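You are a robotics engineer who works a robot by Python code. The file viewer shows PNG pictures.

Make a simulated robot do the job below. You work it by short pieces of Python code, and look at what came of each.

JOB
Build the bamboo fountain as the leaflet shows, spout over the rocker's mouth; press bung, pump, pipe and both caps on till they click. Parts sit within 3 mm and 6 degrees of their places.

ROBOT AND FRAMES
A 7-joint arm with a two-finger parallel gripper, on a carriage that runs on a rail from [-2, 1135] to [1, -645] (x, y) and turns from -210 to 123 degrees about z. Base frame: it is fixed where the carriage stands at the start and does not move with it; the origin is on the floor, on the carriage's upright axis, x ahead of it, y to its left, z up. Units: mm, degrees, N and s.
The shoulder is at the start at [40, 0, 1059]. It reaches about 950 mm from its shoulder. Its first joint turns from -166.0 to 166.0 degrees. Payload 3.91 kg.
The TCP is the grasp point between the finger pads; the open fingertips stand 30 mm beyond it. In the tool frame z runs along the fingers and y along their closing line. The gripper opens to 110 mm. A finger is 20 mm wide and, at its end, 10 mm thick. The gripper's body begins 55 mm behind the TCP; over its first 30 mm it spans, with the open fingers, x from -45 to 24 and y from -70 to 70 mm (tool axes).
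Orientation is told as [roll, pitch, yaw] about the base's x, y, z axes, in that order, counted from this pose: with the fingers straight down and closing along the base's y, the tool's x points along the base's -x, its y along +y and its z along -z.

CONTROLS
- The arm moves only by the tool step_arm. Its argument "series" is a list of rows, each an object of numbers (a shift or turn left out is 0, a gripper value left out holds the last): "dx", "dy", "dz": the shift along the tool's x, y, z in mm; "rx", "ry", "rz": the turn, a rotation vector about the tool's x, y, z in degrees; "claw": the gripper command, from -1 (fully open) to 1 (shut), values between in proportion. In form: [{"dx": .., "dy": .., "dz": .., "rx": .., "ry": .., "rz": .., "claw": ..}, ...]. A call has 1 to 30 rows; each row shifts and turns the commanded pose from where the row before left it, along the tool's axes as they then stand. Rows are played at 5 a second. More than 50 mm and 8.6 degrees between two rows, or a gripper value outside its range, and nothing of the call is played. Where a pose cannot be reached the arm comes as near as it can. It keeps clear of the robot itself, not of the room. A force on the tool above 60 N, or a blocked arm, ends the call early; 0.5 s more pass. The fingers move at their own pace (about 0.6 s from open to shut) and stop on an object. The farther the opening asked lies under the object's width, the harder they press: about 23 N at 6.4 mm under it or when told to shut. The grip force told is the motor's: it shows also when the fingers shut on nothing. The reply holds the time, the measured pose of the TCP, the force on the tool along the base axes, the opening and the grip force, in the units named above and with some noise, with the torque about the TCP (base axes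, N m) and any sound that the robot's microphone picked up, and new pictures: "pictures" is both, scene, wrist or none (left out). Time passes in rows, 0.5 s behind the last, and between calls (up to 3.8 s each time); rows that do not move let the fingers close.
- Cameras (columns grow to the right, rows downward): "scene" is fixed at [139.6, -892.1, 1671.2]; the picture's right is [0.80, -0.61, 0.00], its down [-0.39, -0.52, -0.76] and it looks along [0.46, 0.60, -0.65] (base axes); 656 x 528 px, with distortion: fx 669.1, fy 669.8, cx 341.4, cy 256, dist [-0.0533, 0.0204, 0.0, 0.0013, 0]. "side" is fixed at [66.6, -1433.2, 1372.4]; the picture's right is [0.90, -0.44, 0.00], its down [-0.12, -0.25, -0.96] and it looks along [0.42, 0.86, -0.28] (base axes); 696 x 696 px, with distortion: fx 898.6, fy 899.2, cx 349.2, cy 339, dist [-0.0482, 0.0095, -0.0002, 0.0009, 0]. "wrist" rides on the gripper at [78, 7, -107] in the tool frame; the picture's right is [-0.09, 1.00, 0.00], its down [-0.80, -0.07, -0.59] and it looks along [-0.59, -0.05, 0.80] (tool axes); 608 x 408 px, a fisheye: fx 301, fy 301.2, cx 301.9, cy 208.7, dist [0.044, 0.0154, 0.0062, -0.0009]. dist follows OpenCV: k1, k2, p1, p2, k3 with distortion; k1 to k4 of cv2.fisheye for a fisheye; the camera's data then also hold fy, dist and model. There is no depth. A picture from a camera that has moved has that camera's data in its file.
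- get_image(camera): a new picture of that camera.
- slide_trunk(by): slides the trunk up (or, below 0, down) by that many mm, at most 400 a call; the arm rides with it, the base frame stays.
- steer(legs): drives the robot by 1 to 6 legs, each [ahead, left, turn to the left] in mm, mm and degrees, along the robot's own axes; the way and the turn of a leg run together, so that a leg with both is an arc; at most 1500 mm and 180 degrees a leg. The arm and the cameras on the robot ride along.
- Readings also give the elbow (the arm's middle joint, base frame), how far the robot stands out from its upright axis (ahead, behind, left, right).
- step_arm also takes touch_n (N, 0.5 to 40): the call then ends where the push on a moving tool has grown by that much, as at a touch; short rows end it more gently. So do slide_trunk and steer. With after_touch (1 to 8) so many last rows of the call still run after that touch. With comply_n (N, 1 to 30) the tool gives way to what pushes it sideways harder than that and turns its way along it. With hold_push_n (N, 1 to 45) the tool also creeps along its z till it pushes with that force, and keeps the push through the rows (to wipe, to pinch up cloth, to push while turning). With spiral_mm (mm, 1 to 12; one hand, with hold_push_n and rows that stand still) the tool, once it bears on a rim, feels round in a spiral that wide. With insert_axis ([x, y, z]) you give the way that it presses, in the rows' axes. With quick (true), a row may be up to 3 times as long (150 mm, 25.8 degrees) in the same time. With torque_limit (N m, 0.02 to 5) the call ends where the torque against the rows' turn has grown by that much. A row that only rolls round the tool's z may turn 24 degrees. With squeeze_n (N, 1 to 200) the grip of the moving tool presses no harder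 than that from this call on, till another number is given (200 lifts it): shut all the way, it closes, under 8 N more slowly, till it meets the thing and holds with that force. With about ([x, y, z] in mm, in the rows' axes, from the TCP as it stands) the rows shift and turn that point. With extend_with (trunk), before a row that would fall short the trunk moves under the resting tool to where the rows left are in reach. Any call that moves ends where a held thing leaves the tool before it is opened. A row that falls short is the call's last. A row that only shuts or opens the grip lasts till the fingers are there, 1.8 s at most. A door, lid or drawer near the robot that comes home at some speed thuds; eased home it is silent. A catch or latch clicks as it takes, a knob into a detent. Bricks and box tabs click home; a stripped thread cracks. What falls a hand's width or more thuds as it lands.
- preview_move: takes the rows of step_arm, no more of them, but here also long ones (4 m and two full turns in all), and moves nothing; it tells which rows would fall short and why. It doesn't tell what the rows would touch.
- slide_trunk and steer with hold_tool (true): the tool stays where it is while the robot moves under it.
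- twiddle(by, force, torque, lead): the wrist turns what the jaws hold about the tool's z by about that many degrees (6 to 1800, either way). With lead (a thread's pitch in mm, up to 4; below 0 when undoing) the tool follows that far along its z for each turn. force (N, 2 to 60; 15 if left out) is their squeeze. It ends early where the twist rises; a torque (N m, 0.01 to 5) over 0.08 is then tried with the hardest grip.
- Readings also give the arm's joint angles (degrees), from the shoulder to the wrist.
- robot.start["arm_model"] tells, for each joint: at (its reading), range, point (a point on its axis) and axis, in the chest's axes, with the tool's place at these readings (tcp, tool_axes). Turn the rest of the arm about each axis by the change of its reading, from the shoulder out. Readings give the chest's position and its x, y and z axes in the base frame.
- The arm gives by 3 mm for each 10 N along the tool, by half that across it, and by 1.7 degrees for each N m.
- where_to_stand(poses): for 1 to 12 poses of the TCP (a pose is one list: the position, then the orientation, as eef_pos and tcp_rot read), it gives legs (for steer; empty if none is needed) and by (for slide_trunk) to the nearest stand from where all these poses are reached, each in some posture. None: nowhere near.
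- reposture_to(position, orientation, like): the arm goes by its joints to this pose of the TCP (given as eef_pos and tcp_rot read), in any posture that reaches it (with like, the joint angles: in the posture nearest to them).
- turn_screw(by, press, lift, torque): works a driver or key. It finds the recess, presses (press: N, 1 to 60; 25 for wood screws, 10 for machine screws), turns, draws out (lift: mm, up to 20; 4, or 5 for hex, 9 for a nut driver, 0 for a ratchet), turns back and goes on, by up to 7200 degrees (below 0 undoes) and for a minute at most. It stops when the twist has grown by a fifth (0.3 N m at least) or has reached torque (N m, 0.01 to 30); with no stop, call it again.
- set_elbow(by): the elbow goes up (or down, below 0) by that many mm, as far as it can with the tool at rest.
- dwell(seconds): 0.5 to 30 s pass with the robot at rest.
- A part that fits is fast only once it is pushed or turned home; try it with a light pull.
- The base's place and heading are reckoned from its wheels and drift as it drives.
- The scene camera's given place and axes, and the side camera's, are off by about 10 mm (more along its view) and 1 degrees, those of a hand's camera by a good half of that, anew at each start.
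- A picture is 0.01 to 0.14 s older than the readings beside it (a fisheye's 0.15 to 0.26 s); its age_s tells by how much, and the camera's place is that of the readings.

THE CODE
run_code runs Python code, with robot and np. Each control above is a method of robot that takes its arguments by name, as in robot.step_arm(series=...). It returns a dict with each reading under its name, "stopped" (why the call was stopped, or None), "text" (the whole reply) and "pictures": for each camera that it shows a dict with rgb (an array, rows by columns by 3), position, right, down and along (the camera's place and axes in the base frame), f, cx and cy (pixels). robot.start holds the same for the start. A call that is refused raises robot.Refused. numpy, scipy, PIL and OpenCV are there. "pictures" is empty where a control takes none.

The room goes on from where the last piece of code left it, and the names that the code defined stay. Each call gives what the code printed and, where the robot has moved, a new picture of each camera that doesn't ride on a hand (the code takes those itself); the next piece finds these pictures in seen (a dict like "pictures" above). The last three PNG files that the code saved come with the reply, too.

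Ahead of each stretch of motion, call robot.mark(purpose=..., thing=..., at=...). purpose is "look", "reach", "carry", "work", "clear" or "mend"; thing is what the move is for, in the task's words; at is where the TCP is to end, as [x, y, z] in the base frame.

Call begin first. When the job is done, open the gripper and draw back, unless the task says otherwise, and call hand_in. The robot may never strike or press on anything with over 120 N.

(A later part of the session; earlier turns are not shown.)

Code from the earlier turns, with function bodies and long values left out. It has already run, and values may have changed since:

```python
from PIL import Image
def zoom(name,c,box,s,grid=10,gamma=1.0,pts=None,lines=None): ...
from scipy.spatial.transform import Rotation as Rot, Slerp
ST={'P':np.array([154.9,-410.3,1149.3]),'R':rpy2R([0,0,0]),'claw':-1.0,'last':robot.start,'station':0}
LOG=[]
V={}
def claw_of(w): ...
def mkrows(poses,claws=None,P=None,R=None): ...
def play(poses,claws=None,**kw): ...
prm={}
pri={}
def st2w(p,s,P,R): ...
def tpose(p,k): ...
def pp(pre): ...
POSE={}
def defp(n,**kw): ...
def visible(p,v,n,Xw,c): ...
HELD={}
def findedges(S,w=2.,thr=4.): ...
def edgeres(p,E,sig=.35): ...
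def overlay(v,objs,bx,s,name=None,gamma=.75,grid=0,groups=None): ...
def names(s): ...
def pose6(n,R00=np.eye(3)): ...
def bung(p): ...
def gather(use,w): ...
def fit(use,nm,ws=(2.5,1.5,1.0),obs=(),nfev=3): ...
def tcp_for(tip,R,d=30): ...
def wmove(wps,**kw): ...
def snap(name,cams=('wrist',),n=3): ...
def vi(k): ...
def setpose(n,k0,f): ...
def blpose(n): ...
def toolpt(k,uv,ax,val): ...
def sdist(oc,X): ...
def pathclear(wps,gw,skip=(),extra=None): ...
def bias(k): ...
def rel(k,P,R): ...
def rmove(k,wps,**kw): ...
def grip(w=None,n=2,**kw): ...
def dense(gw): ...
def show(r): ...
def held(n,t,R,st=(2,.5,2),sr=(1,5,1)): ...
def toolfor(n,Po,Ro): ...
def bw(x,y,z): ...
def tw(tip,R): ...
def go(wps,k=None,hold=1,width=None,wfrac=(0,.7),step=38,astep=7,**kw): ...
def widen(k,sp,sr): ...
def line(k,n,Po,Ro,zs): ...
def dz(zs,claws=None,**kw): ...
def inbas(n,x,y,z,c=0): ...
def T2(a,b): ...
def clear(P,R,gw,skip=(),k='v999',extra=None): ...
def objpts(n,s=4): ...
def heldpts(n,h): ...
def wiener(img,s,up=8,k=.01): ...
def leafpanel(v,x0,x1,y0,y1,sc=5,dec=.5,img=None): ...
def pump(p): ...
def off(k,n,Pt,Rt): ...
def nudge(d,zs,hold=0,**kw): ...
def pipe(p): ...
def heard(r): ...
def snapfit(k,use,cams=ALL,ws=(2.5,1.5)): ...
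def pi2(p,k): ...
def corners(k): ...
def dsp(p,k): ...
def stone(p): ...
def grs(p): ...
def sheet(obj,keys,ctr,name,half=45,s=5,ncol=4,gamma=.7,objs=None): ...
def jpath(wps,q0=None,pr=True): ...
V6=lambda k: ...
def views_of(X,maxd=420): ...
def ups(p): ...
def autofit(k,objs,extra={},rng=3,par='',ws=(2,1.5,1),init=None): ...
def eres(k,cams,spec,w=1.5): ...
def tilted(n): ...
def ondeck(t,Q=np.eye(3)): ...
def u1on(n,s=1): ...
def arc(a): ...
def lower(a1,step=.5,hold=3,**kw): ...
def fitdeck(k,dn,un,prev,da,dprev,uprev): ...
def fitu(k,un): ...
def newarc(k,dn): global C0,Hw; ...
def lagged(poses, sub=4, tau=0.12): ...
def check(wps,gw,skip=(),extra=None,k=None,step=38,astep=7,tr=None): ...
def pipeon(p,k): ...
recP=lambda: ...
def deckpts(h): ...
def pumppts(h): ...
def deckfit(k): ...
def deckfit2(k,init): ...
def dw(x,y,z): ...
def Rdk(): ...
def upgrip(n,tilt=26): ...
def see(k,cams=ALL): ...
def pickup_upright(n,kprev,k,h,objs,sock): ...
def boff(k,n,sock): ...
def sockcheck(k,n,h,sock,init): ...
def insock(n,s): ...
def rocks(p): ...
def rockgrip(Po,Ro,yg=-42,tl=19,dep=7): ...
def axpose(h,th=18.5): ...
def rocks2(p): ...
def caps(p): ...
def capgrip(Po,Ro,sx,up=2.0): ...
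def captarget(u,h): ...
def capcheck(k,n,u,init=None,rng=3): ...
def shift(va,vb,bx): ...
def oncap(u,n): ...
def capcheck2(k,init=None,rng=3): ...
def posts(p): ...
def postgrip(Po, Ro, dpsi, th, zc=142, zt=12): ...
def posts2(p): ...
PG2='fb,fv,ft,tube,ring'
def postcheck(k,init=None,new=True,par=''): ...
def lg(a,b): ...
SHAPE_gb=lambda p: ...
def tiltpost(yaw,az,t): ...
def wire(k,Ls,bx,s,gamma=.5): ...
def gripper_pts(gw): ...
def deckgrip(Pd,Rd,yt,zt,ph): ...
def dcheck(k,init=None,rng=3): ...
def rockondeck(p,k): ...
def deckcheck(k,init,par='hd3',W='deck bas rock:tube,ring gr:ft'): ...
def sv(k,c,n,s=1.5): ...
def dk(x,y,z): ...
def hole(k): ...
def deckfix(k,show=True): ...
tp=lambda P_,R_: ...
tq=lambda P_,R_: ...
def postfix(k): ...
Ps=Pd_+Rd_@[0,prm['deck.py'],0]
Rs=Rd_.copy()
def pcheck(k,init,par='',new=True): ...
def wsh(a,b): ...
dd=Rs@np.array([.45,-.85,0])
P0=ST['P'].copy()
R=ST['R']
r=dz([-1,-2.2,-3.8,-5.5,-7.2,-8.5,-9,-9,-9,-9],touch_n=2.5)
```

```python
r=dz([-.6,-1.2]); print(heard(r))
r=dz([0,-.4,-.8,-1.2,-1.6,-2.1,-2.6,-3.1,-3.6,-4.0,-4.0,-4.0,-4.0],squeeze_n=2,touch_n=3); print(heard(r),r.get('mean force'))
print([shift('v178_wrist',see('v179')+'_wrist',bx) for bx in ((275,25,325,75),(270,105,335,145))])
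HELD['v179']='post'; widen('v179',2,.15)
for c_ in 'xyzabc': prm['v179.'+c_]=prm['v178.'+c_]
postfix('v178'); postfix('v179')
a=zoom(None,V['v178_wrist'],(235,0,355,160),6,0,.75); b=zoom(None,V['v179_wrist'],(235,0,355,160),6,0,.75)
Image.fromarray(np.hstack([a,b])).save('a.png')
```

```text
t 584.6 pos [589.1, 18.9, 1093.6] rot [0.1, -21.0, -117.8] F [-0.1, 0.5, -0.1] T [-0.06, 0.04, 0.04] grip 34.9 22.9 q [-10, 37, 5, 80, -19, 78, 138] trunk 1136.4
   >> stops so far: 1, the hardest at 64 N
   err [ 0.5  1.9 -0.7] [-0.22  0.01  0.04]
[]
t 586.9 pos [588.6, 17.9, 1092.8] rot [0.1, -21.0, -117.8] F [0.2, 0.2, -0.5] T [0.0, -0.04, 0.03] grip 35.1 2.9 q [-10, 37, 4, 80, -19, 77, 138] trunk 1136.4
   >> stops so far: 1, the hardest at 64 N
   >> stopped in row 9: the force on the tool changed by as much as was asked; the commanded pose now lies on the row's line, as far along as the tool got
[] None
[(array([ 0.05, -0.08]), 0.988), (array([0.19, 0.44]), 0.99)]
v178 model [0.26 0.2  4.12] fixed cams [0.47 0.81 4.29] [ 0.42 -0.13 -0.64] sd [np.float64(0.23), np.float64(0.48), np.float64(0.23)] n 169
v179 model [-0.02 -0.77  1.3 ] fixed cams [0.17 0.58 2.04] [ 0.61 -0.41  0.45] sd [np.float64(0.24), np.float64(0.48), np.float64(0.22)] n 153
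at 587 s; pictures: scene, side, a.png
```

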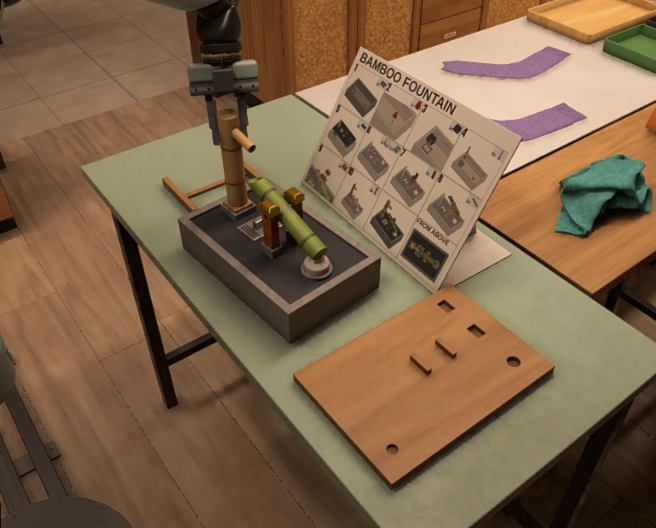

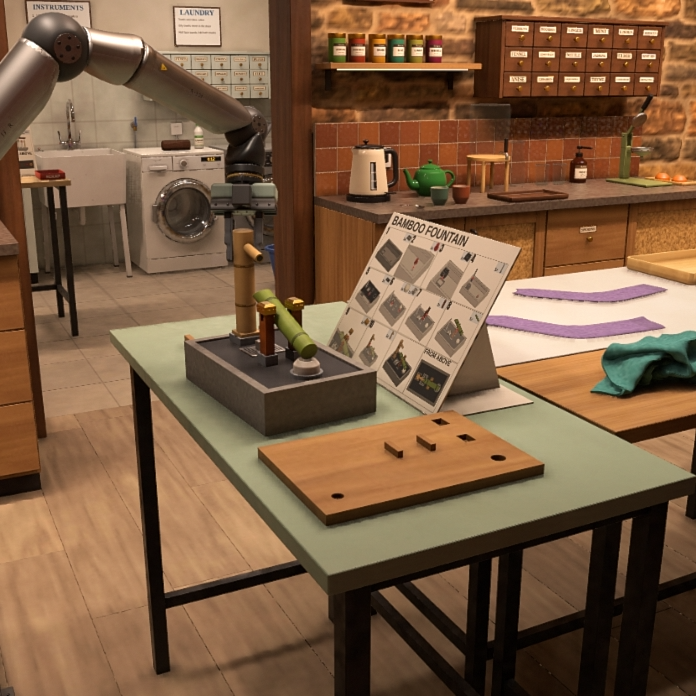

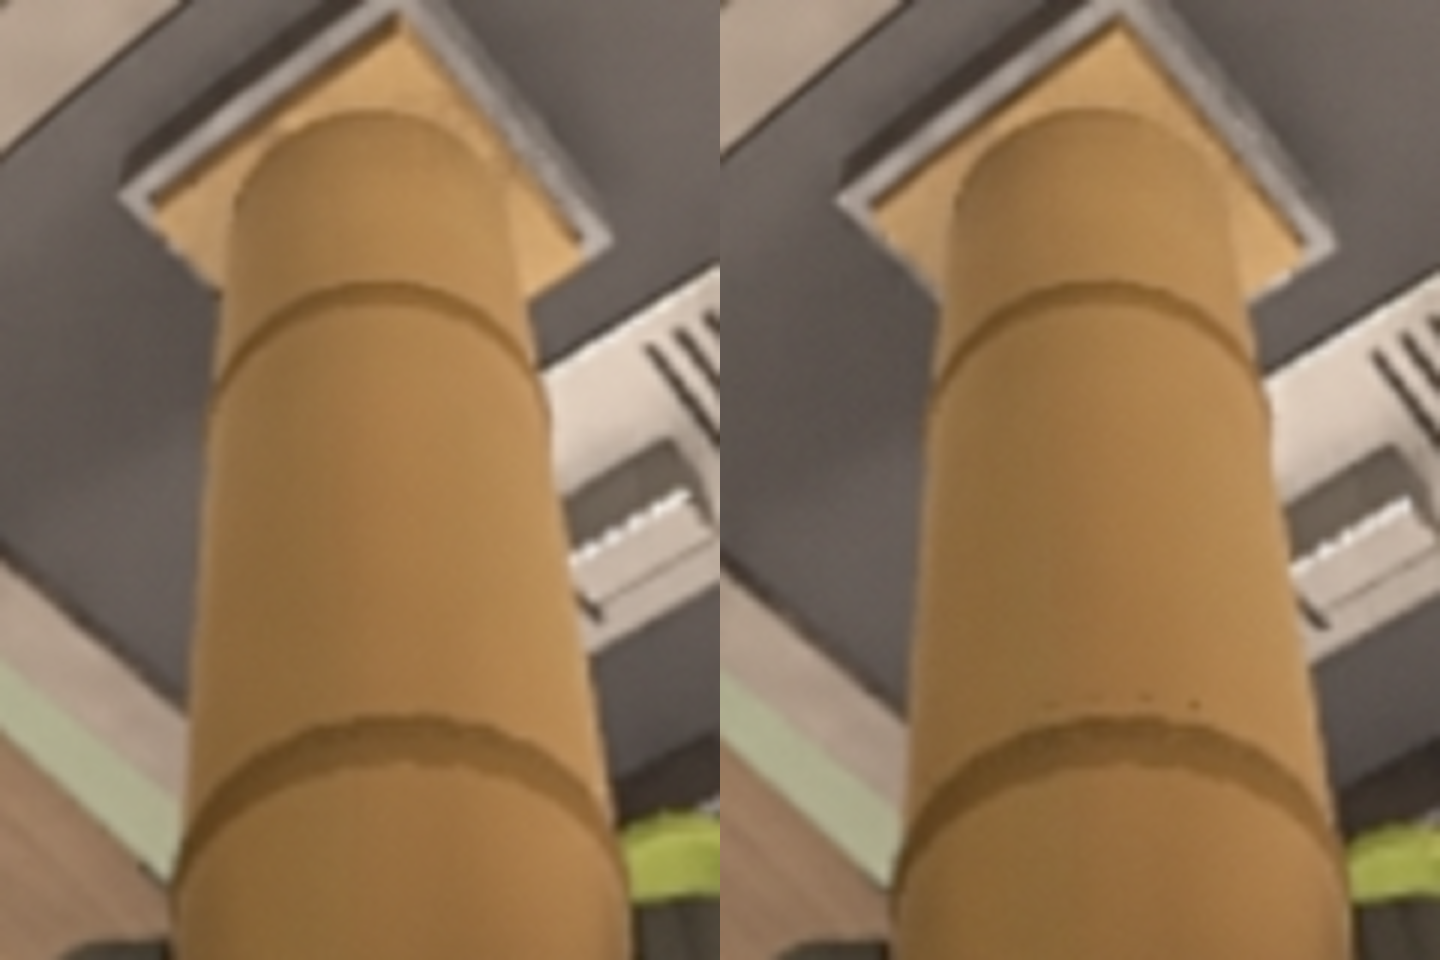

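```python
robot.mark(purpose='clear',thing='post with the spout',at=[float(x) for x in ST['P']-ST['R'][:,2]*100])
r=grip(50,4); print(heard(r),r.get('mean force'))
defp('pf',x=(Ps[0],1),y=(Ps[1],1),z=(Ps[2]+1,2),a=(0,2),b=(0,2),c=(0,2))
setpose('post',180,pose6('pf',Rs))
see('v180'); widen('v180',2,.15)
for c_ in 'xyzabc': prm['v180.'+c_]=prm['v178.'+c_]
fit({'v180_wrist':'deck bas gr:ft,ht post:'+PG2,'v180_scene':'post fin','v180_side':'post fin'},V6('v180')+' pf',ws=(3,2.5,2,1.5,1.2,1)); pp('v180 pf'); off('v180','post',Ps,Rs)
print([shift('v179_wrist','v180_wrist',bx) for bx in ((275,25,325,75),(275,105,330,145),(335,45,385,95))])
for c,bxs in (('scene',[(224,105,258,150),(222,190,256,218)]),('side',[(236,225,264,266),(230,322,256,346)])): print(c,[shift('v179_'+c,'v180_'+c,b) for b in bxs])
a=overlay('v180_wrist',['post','deck'],(215,0,395,280),3.5); b=overlay('v180_scene',['post','deck'],(200,90,290,230),7); c=overlay('v180_side',['post','deck'],(210,215,290,355),7)
Image.fromarray(np.hstack([a,b,c])).save('a.png')
```

```text
t 588.0 pos [588.6, 17.9, 1092.7] rot [0.1, -21.0, -117.8] F [0.01, -0.05, 0.09] T [0.0, -0.05, 0.02] grip 50.1 0.1 q [-10, 37, 4, 80, -19, 77, 138] trunk 1136.4
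   >> stops so far: 1, the hardest at 64 N
   err [ 0.   0.  -0.1] [0. 0. 0.]
[] [0.01, -0.05, 0.09]
w 3 n 991 mad 0.59
w 2.5 n 982 mad 0.55
w 2 n 982 mad 0.55
w 1.5 n 967 mad 0.52
w 1.2 n 880 mad 0.45
w 1 n 912 mad 0.49
v180 x=0.28(0.11) y=0.22(0.13) z=-0.09(0.12) a=-0.10(0.04) b=-0.03(0.04) c=0.14(0.03)
pf x=587.58(0.08) y=14.11(0.10) z=918.10(0.09) a=0.09(0.06) b=-0.00(0.05) c=0.55(0.21)
v180 offset [0.14 0.37 1.65] rot [ 0.09 -0.01  0.55] bias [ 0.05 -0.49 -0.38]
[(array([ 0.16, -0.32]), 0.993), (array([ 0.63, -0.9 ]), 0.994), (array([-0.01, -0.03]), 1.0)]
scene [(array([ 3.73, -0.74]), 0.743), (array([ 0.  , -0.01]), 0.997)]
side [(array([ 0.21, -0.07]), 0.979), (array([0.05, 0.01]), 0.998)]
at 588 s; pictures: scene, side, a.png
```

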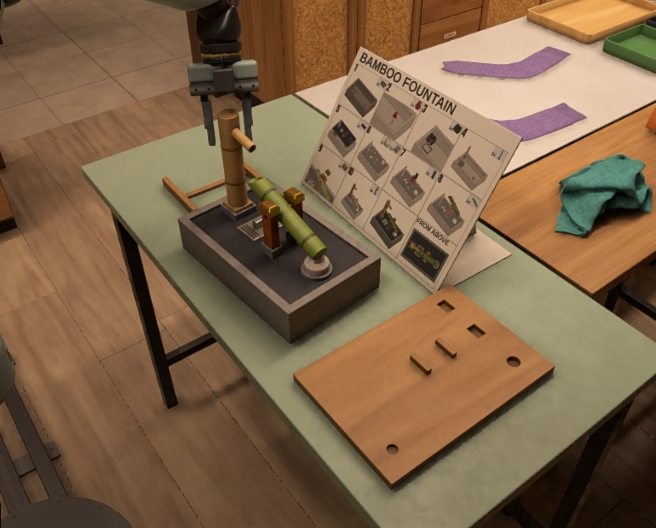

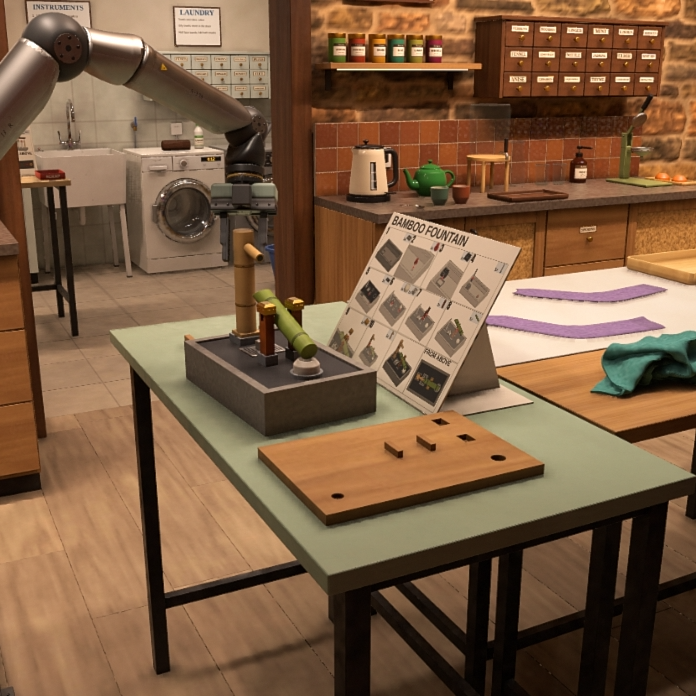

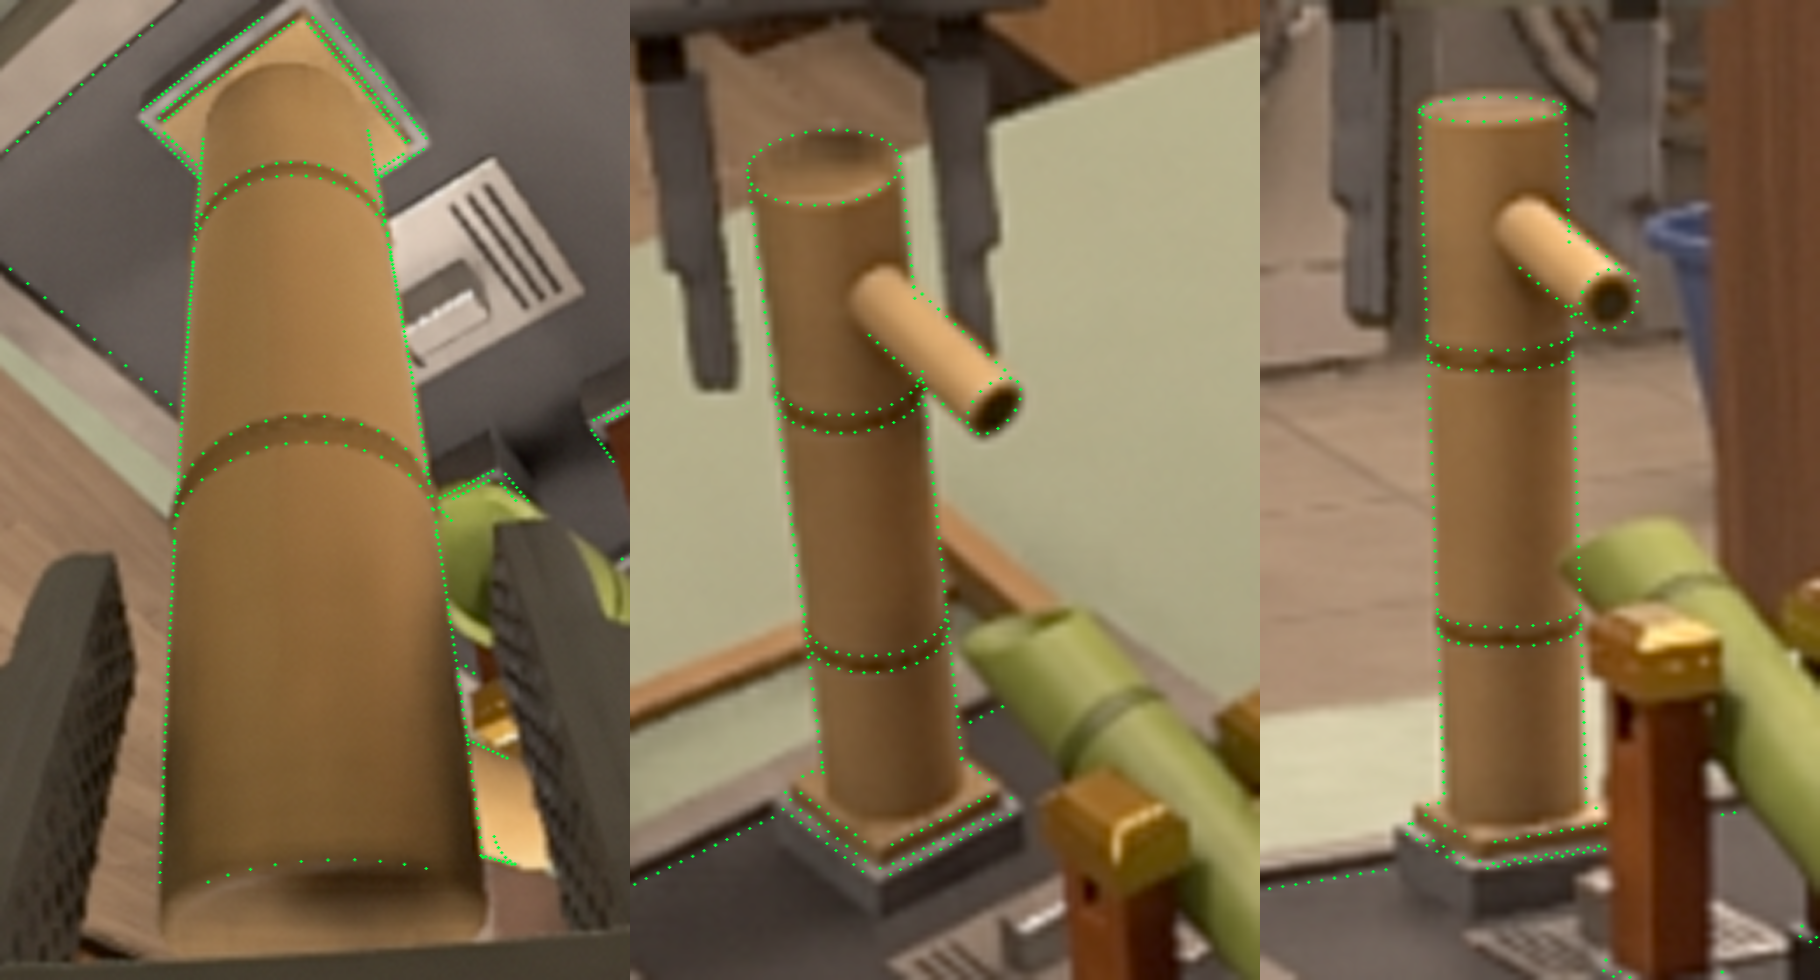

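```python
P,R=tpose(prm,'v180')
for d in (0,20,40,60,80,100,130): print(d,clear(P-R[:,2]*d,R,56,skip=('rec',)))
Pc=ST['P'].copy(); Rc=ST['R']; z_=Rc[:,2]
ps=[(Pc-z_*d,Rc) for d in (4,12,24,38,54,72,92,112,126,132,132,132,132,132)]
print(robot.preview_move(series=mkrows(ps))['text'])
c=check([st2w(prm,4,*ps[-1])],56,skip=('rec',)); print(c); assert c['post']>4.5
r=play(ps,[claw_of(w) for w in (56,56,56,56,56,56,70,70,70,70,70,70,70,70)],squeeze_n=200); print(heard(r),r.get('mean force'))
see('v181'); widen('v181',2,.2)
a=zoom(None,V['v181_scene'],(165,85,395,350),3.6,0,.75); b=zoom(None,V['v181_side'],(170,195,400,460),3.6,0,.75)
Image.fromarray(np.hstack([a,b])).save('a.png'); sv('v181','wrist','w.png',2.2)
```

```text
0 {'pipe': 32.3, 'post': 10.4}
20 {'post': 10.4}
40 {'post': 10.4}
60 {'post': 13.3}
80 {'post': 28.8}
100 {}
130 {}
every row is in reach
{'pipe': 33.2, 'post': 10.2}
t 590.9 pos [608.1, 59.4, 1216.8] rot [0.2, -21.0, -117.8] F [-0.2, -0.05, -0.04] T [-0.02, -0.01, 0.03] grip 70.2 0.0 q [-14, 38, 4, 59, -18, 98, 135] trunk 1136.4
   >> stops so far: 1, the hardest at 64 N
   err [-2.4 -0.5  0.8] [-0.04 -0.08  0.04]
[] [-0.2, -0.05, -0.04]
at 591 s; pictures: scene, side, a.png, w.png
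```

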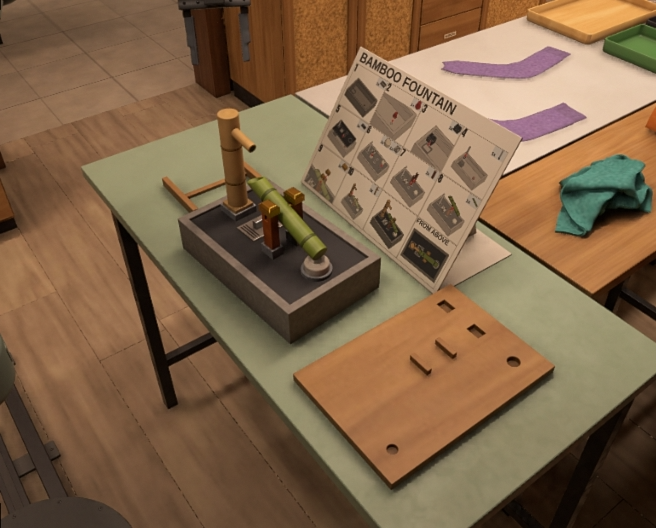

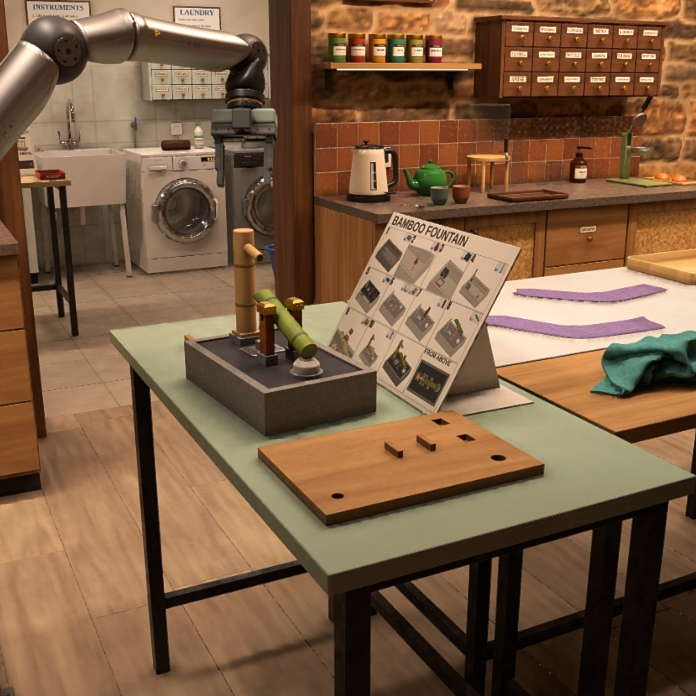

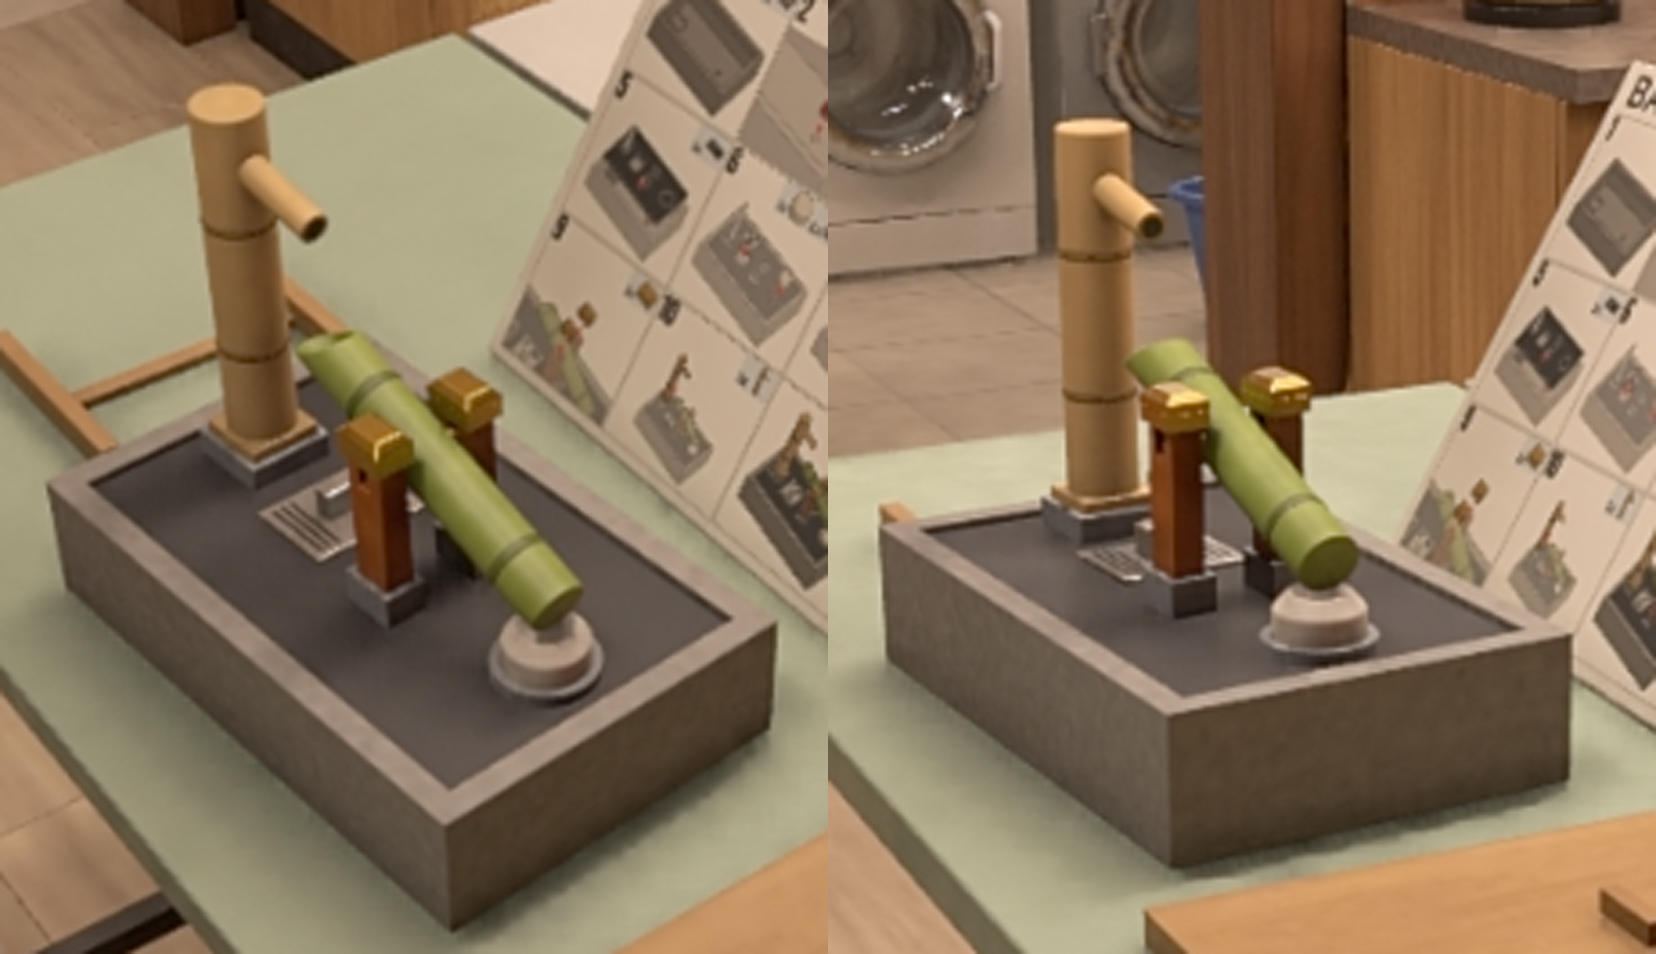

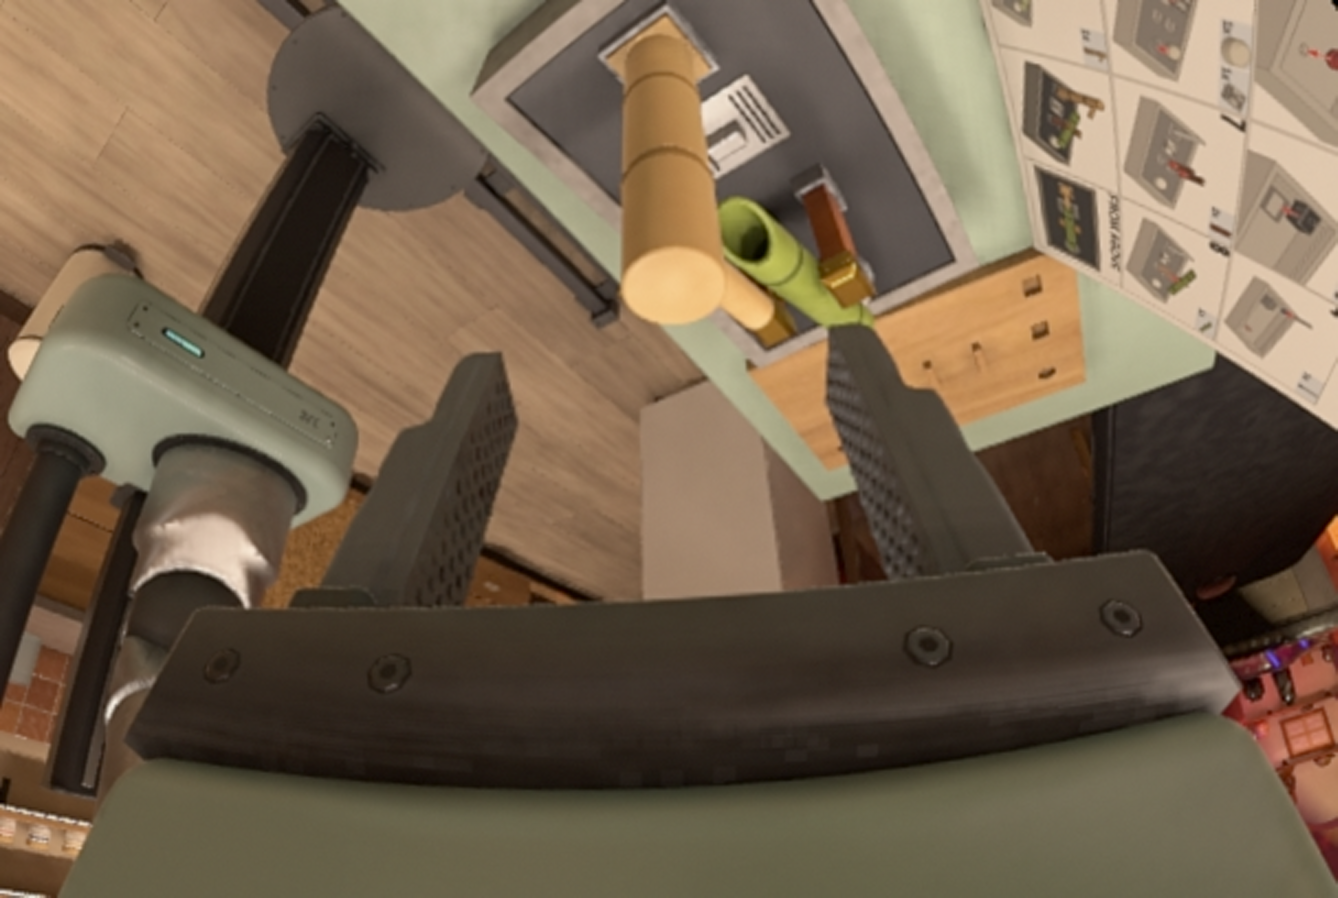

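```python
print([(i,heard(q)) for i,q in enumerate(LOG) if i>=245 and heard(q)])
for c_ in 'xyzabc': prm['v181.'+c_]=0.
autofit('v181','deck bas gr:ft,ht post:'+PG2,extra={'v181_scene':'post fin','v181_side':'post fin'})
for c_ in 'xyzabc': pri['rk2.'+c_]=(0,{'x':2,'y':1.5,'z':1,'a':1,'b':1,'c':1.5}[c_])
RK='rock:tube,mo,ring,tail'
fit({'v181_wrist':RK,'v181_scene':RK,'v181_side':RK,'v172_wrist':RK,'v173_wrist':RK},'rk2',ws=(2,1.5,1)); pp('rk2')
Pd,Rd=POSE['deck'](prm,'v181')
for n in ('stone','gr','u1','u2','rock','cap1','cap2','post'):
    P,R=POSE[n](prm,'v181'); print(n,(Rd.T@(P-Pd)).round(1),np.degrees(Rot.from_matrix(Rd.T@R).as_rotvec()).round(1))
pp('deck ro'); 
for c in ('scene','side'):
    bxs={'scene':[(258,198,282,222),(282,186,306,206),(300,256,334,282),(238,222,262,242),(248,176,276,200),(296,230,330,262),(176,212,200,250)],'side':[(256,300,278,322),(284,295,306,315),(292,356,326,380),(240,346,258,358),(252,288,280,304),(292,332,320,360),(182,336,200,380)]}[c]
    print(c,'vs v127',[shift('v127_'+c,'v181_'+c,b)[0].round(1).tolist() for b in bxs])
O=['deck','stone','gr','u1','u2','rock','cap1','cap2','post']
a=overlay('v181_scene',O,(205,100,345,290),6); b=overlay('v181_side',O,(205,210,345,400),6)
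Image.fromarray(np.hstack([a,b])).save('a.png')
zoom('b.png',V['v158_wrist'],(500,30,608,280),4.5,0,.9);
```

```text
[(252, ['heard: snap'])]
[(-447, [0.7, -0.3, -0.2]), (-445, [0.5, -0.4, -0.3]), (-444, [0.5, -0.4, -0.3]), (-443, [0.5, -0.4, -0.2]), (-369, [0.5, 1.7, 2.1])]
w 2 n 853 mad 0.55
w 1.5 n 838 mad 0.5
w 1 n 815 mad 0.49
v181 x=0.68(0.15) y=0.27(0.15) z=-0.76(0.22) a=-0.16(0.03) b=0.06(0.04) c=0.08(0.03)
w 2 n 390 mad 0.54
w 1.5 n 376 mad 0.52
w 1 n 359 mad 0.47
rk2 x=-0.45(0.04) y=0.09(0.08) z=0.54(0.07) a=0.17(0.05) b=0.66(0.78) c=0.30(0.29)
stone [   0.  -110.5    0. ] [0. 0. 0.]
gr [ 0.  44.8  0. ] [  0.   0. 180.]
u1 [ 25.4 -24.5  95.4] [-0.5 -0.2 -0.2]
u2 [-25.4 -25.2  95.4] [-0.   0.5  0.3]
rock [  0.  -24.9  76.9] [20.5  0.6  0.6]
cap1 [ 25.5 -24.6  88.2] [-0.4 -0.9  0.2]
cap2 [-25.7 -25.2  88.4] [-0.3  0.8 -0.3]
post [  0.1 110.2   1.6] [ 0.1 -0.   0.5]
deck x=630.24 y=196.11 c=90.06 z=31.01 a=83.96 b=143.72 t=11.03 py=109.85 pa=23.57 pai=20.40 ph=14.46 pr=11.34 gy=44.81 ga=28.66 gb=20.80 ux=26.03 uy=-25.14 ua=11.61 ub=15.09 uai=8.67 ubi=12.38 uh=18.37 ry=-109.93 rr=26.22 rri=21.89 rh=7.41
ro 
scene vs v127 [[-0.4, 0.5], [0.1, 0.2], [-0.2, 0.4], [-0.1, 0.3], [-0.0, 0.2], [-0.2, 0.4], [0.1, 0.1]]
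side vs v127 [[-0.2, 0.2], [0.0, 0.1], [-0.3, 0.2], [0.0, 0.3], [0.2, 0.1], [-0.2, 0.1], [0.0, 0.1]]
at 591 s; pictures: a.png, b.png
```

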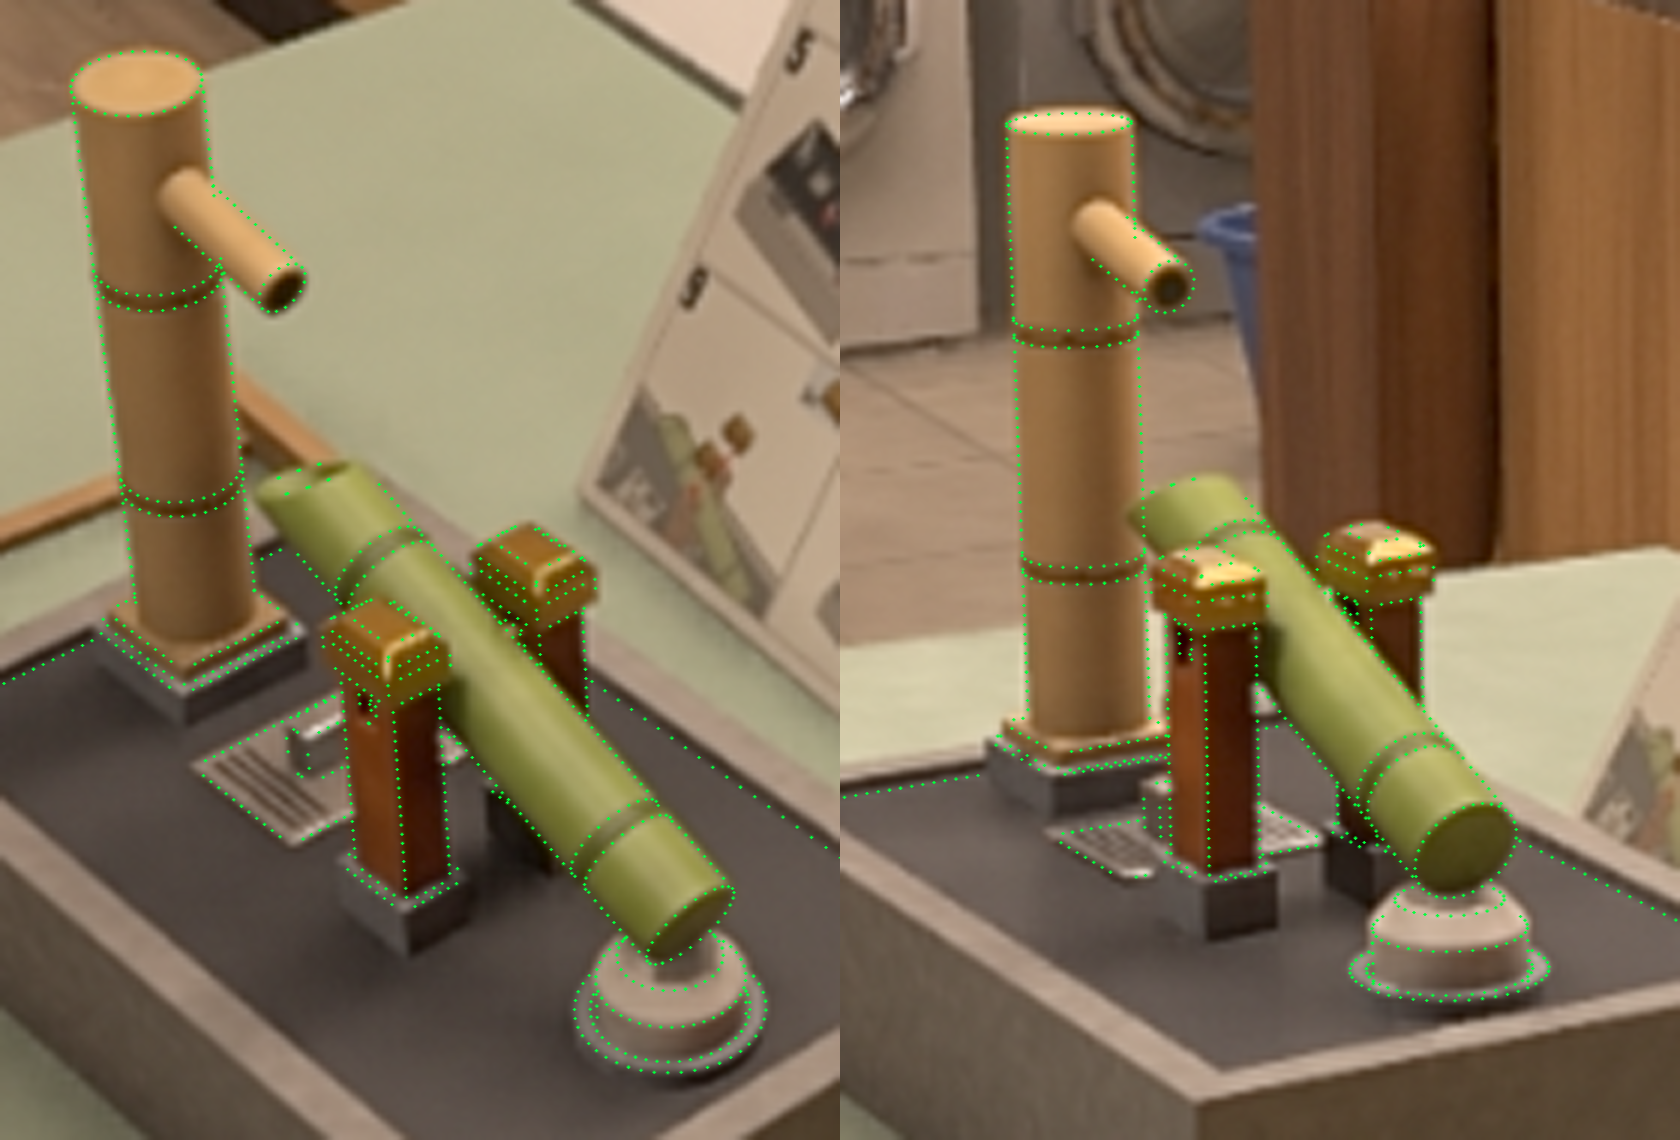

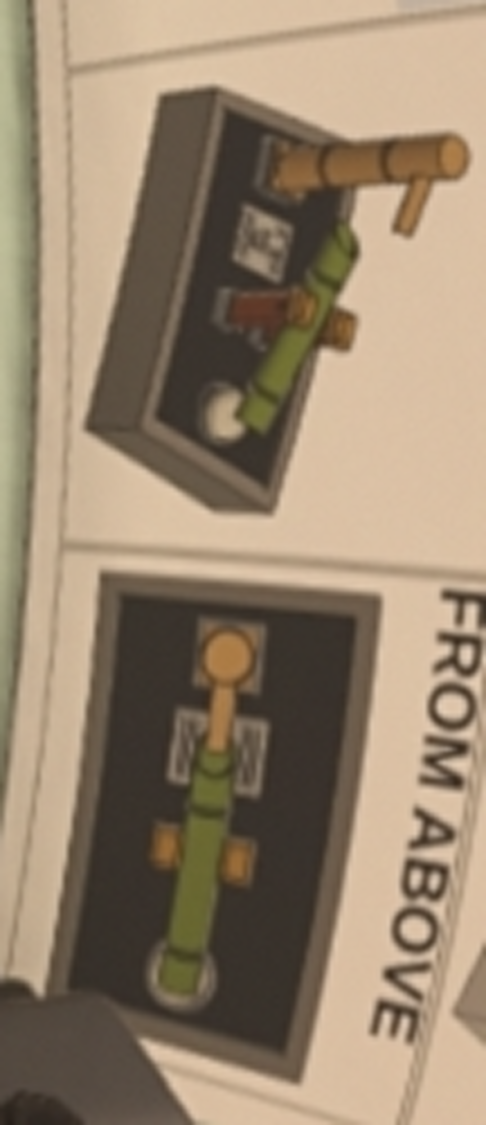

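```python
Pc=ST['P'].copy(); Rc=ST['R']; Pe=Pc+np.array([-25,30,55.])
robot.mark(purpose='clear',thing='finished fountain',at=[float(x) for x in Pe])
r=go([st2w(prm,4,Pe,Rc)],hold=1,width=110,wfrac=(0,.7),step=22); print(heard(r))
see('v182')
for c in ('scene','side'):
    print(c,[shift('v181_'+c,'v182_'+c,b)[0].round(2).tolist() for b in {'scene':[(214,105,260,155),(222,190,256,218),(258,198,306,222),(300,240,334,282)],'side':[(230,225,266,266),(230,322,256,346),(256,295,306,322),(292,335,326,380)]}[c]])
```

```text
t 592.5 pos [584.1, 89.6, 1270.5] rot [0.3, -20.9, -117.8] F [0.4, 0.3, -0.4] T [0.01, -0.01, -0.03] grip 110.1 0.2 q [-17, 36, 4, 54, -17, 105, 136] trunk 1136.4
   >> stops so far: 1, the hardest at 64 N
   err [-1.4 -0.3 -0.5] [ 0.   -0.21  0.07]
[]
scene [[-0.02, 0.01], [0.01, -0.01], [-0.01, -0.0], [0.01, -0.0]]
side [[-0.01, 0.03], [-0.01, 0.01], [-0.01, 0.0], [0.01, -0.01]]
at 593 s; pictures: scene, side
```

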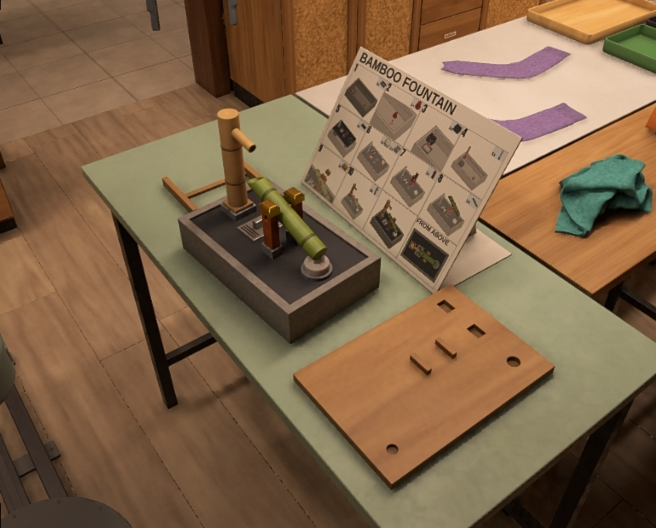

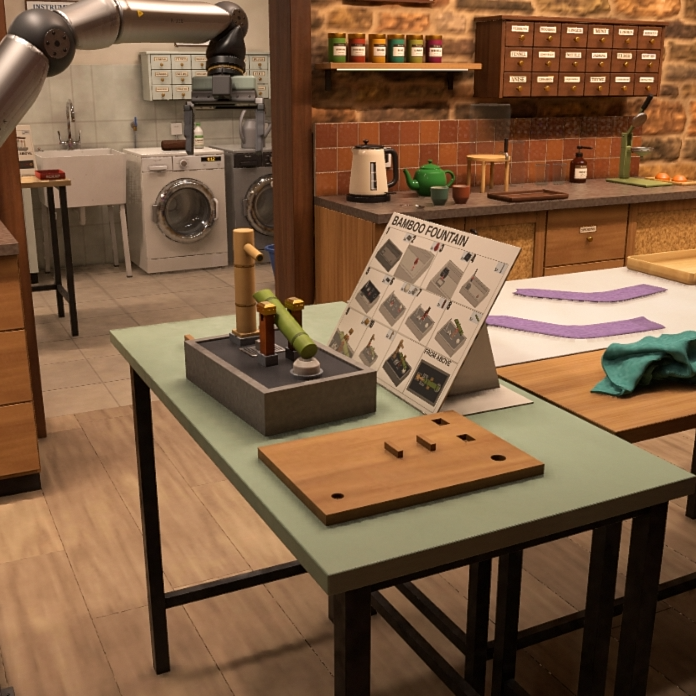

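Request:
hand_in()

```text
Handed in.
```

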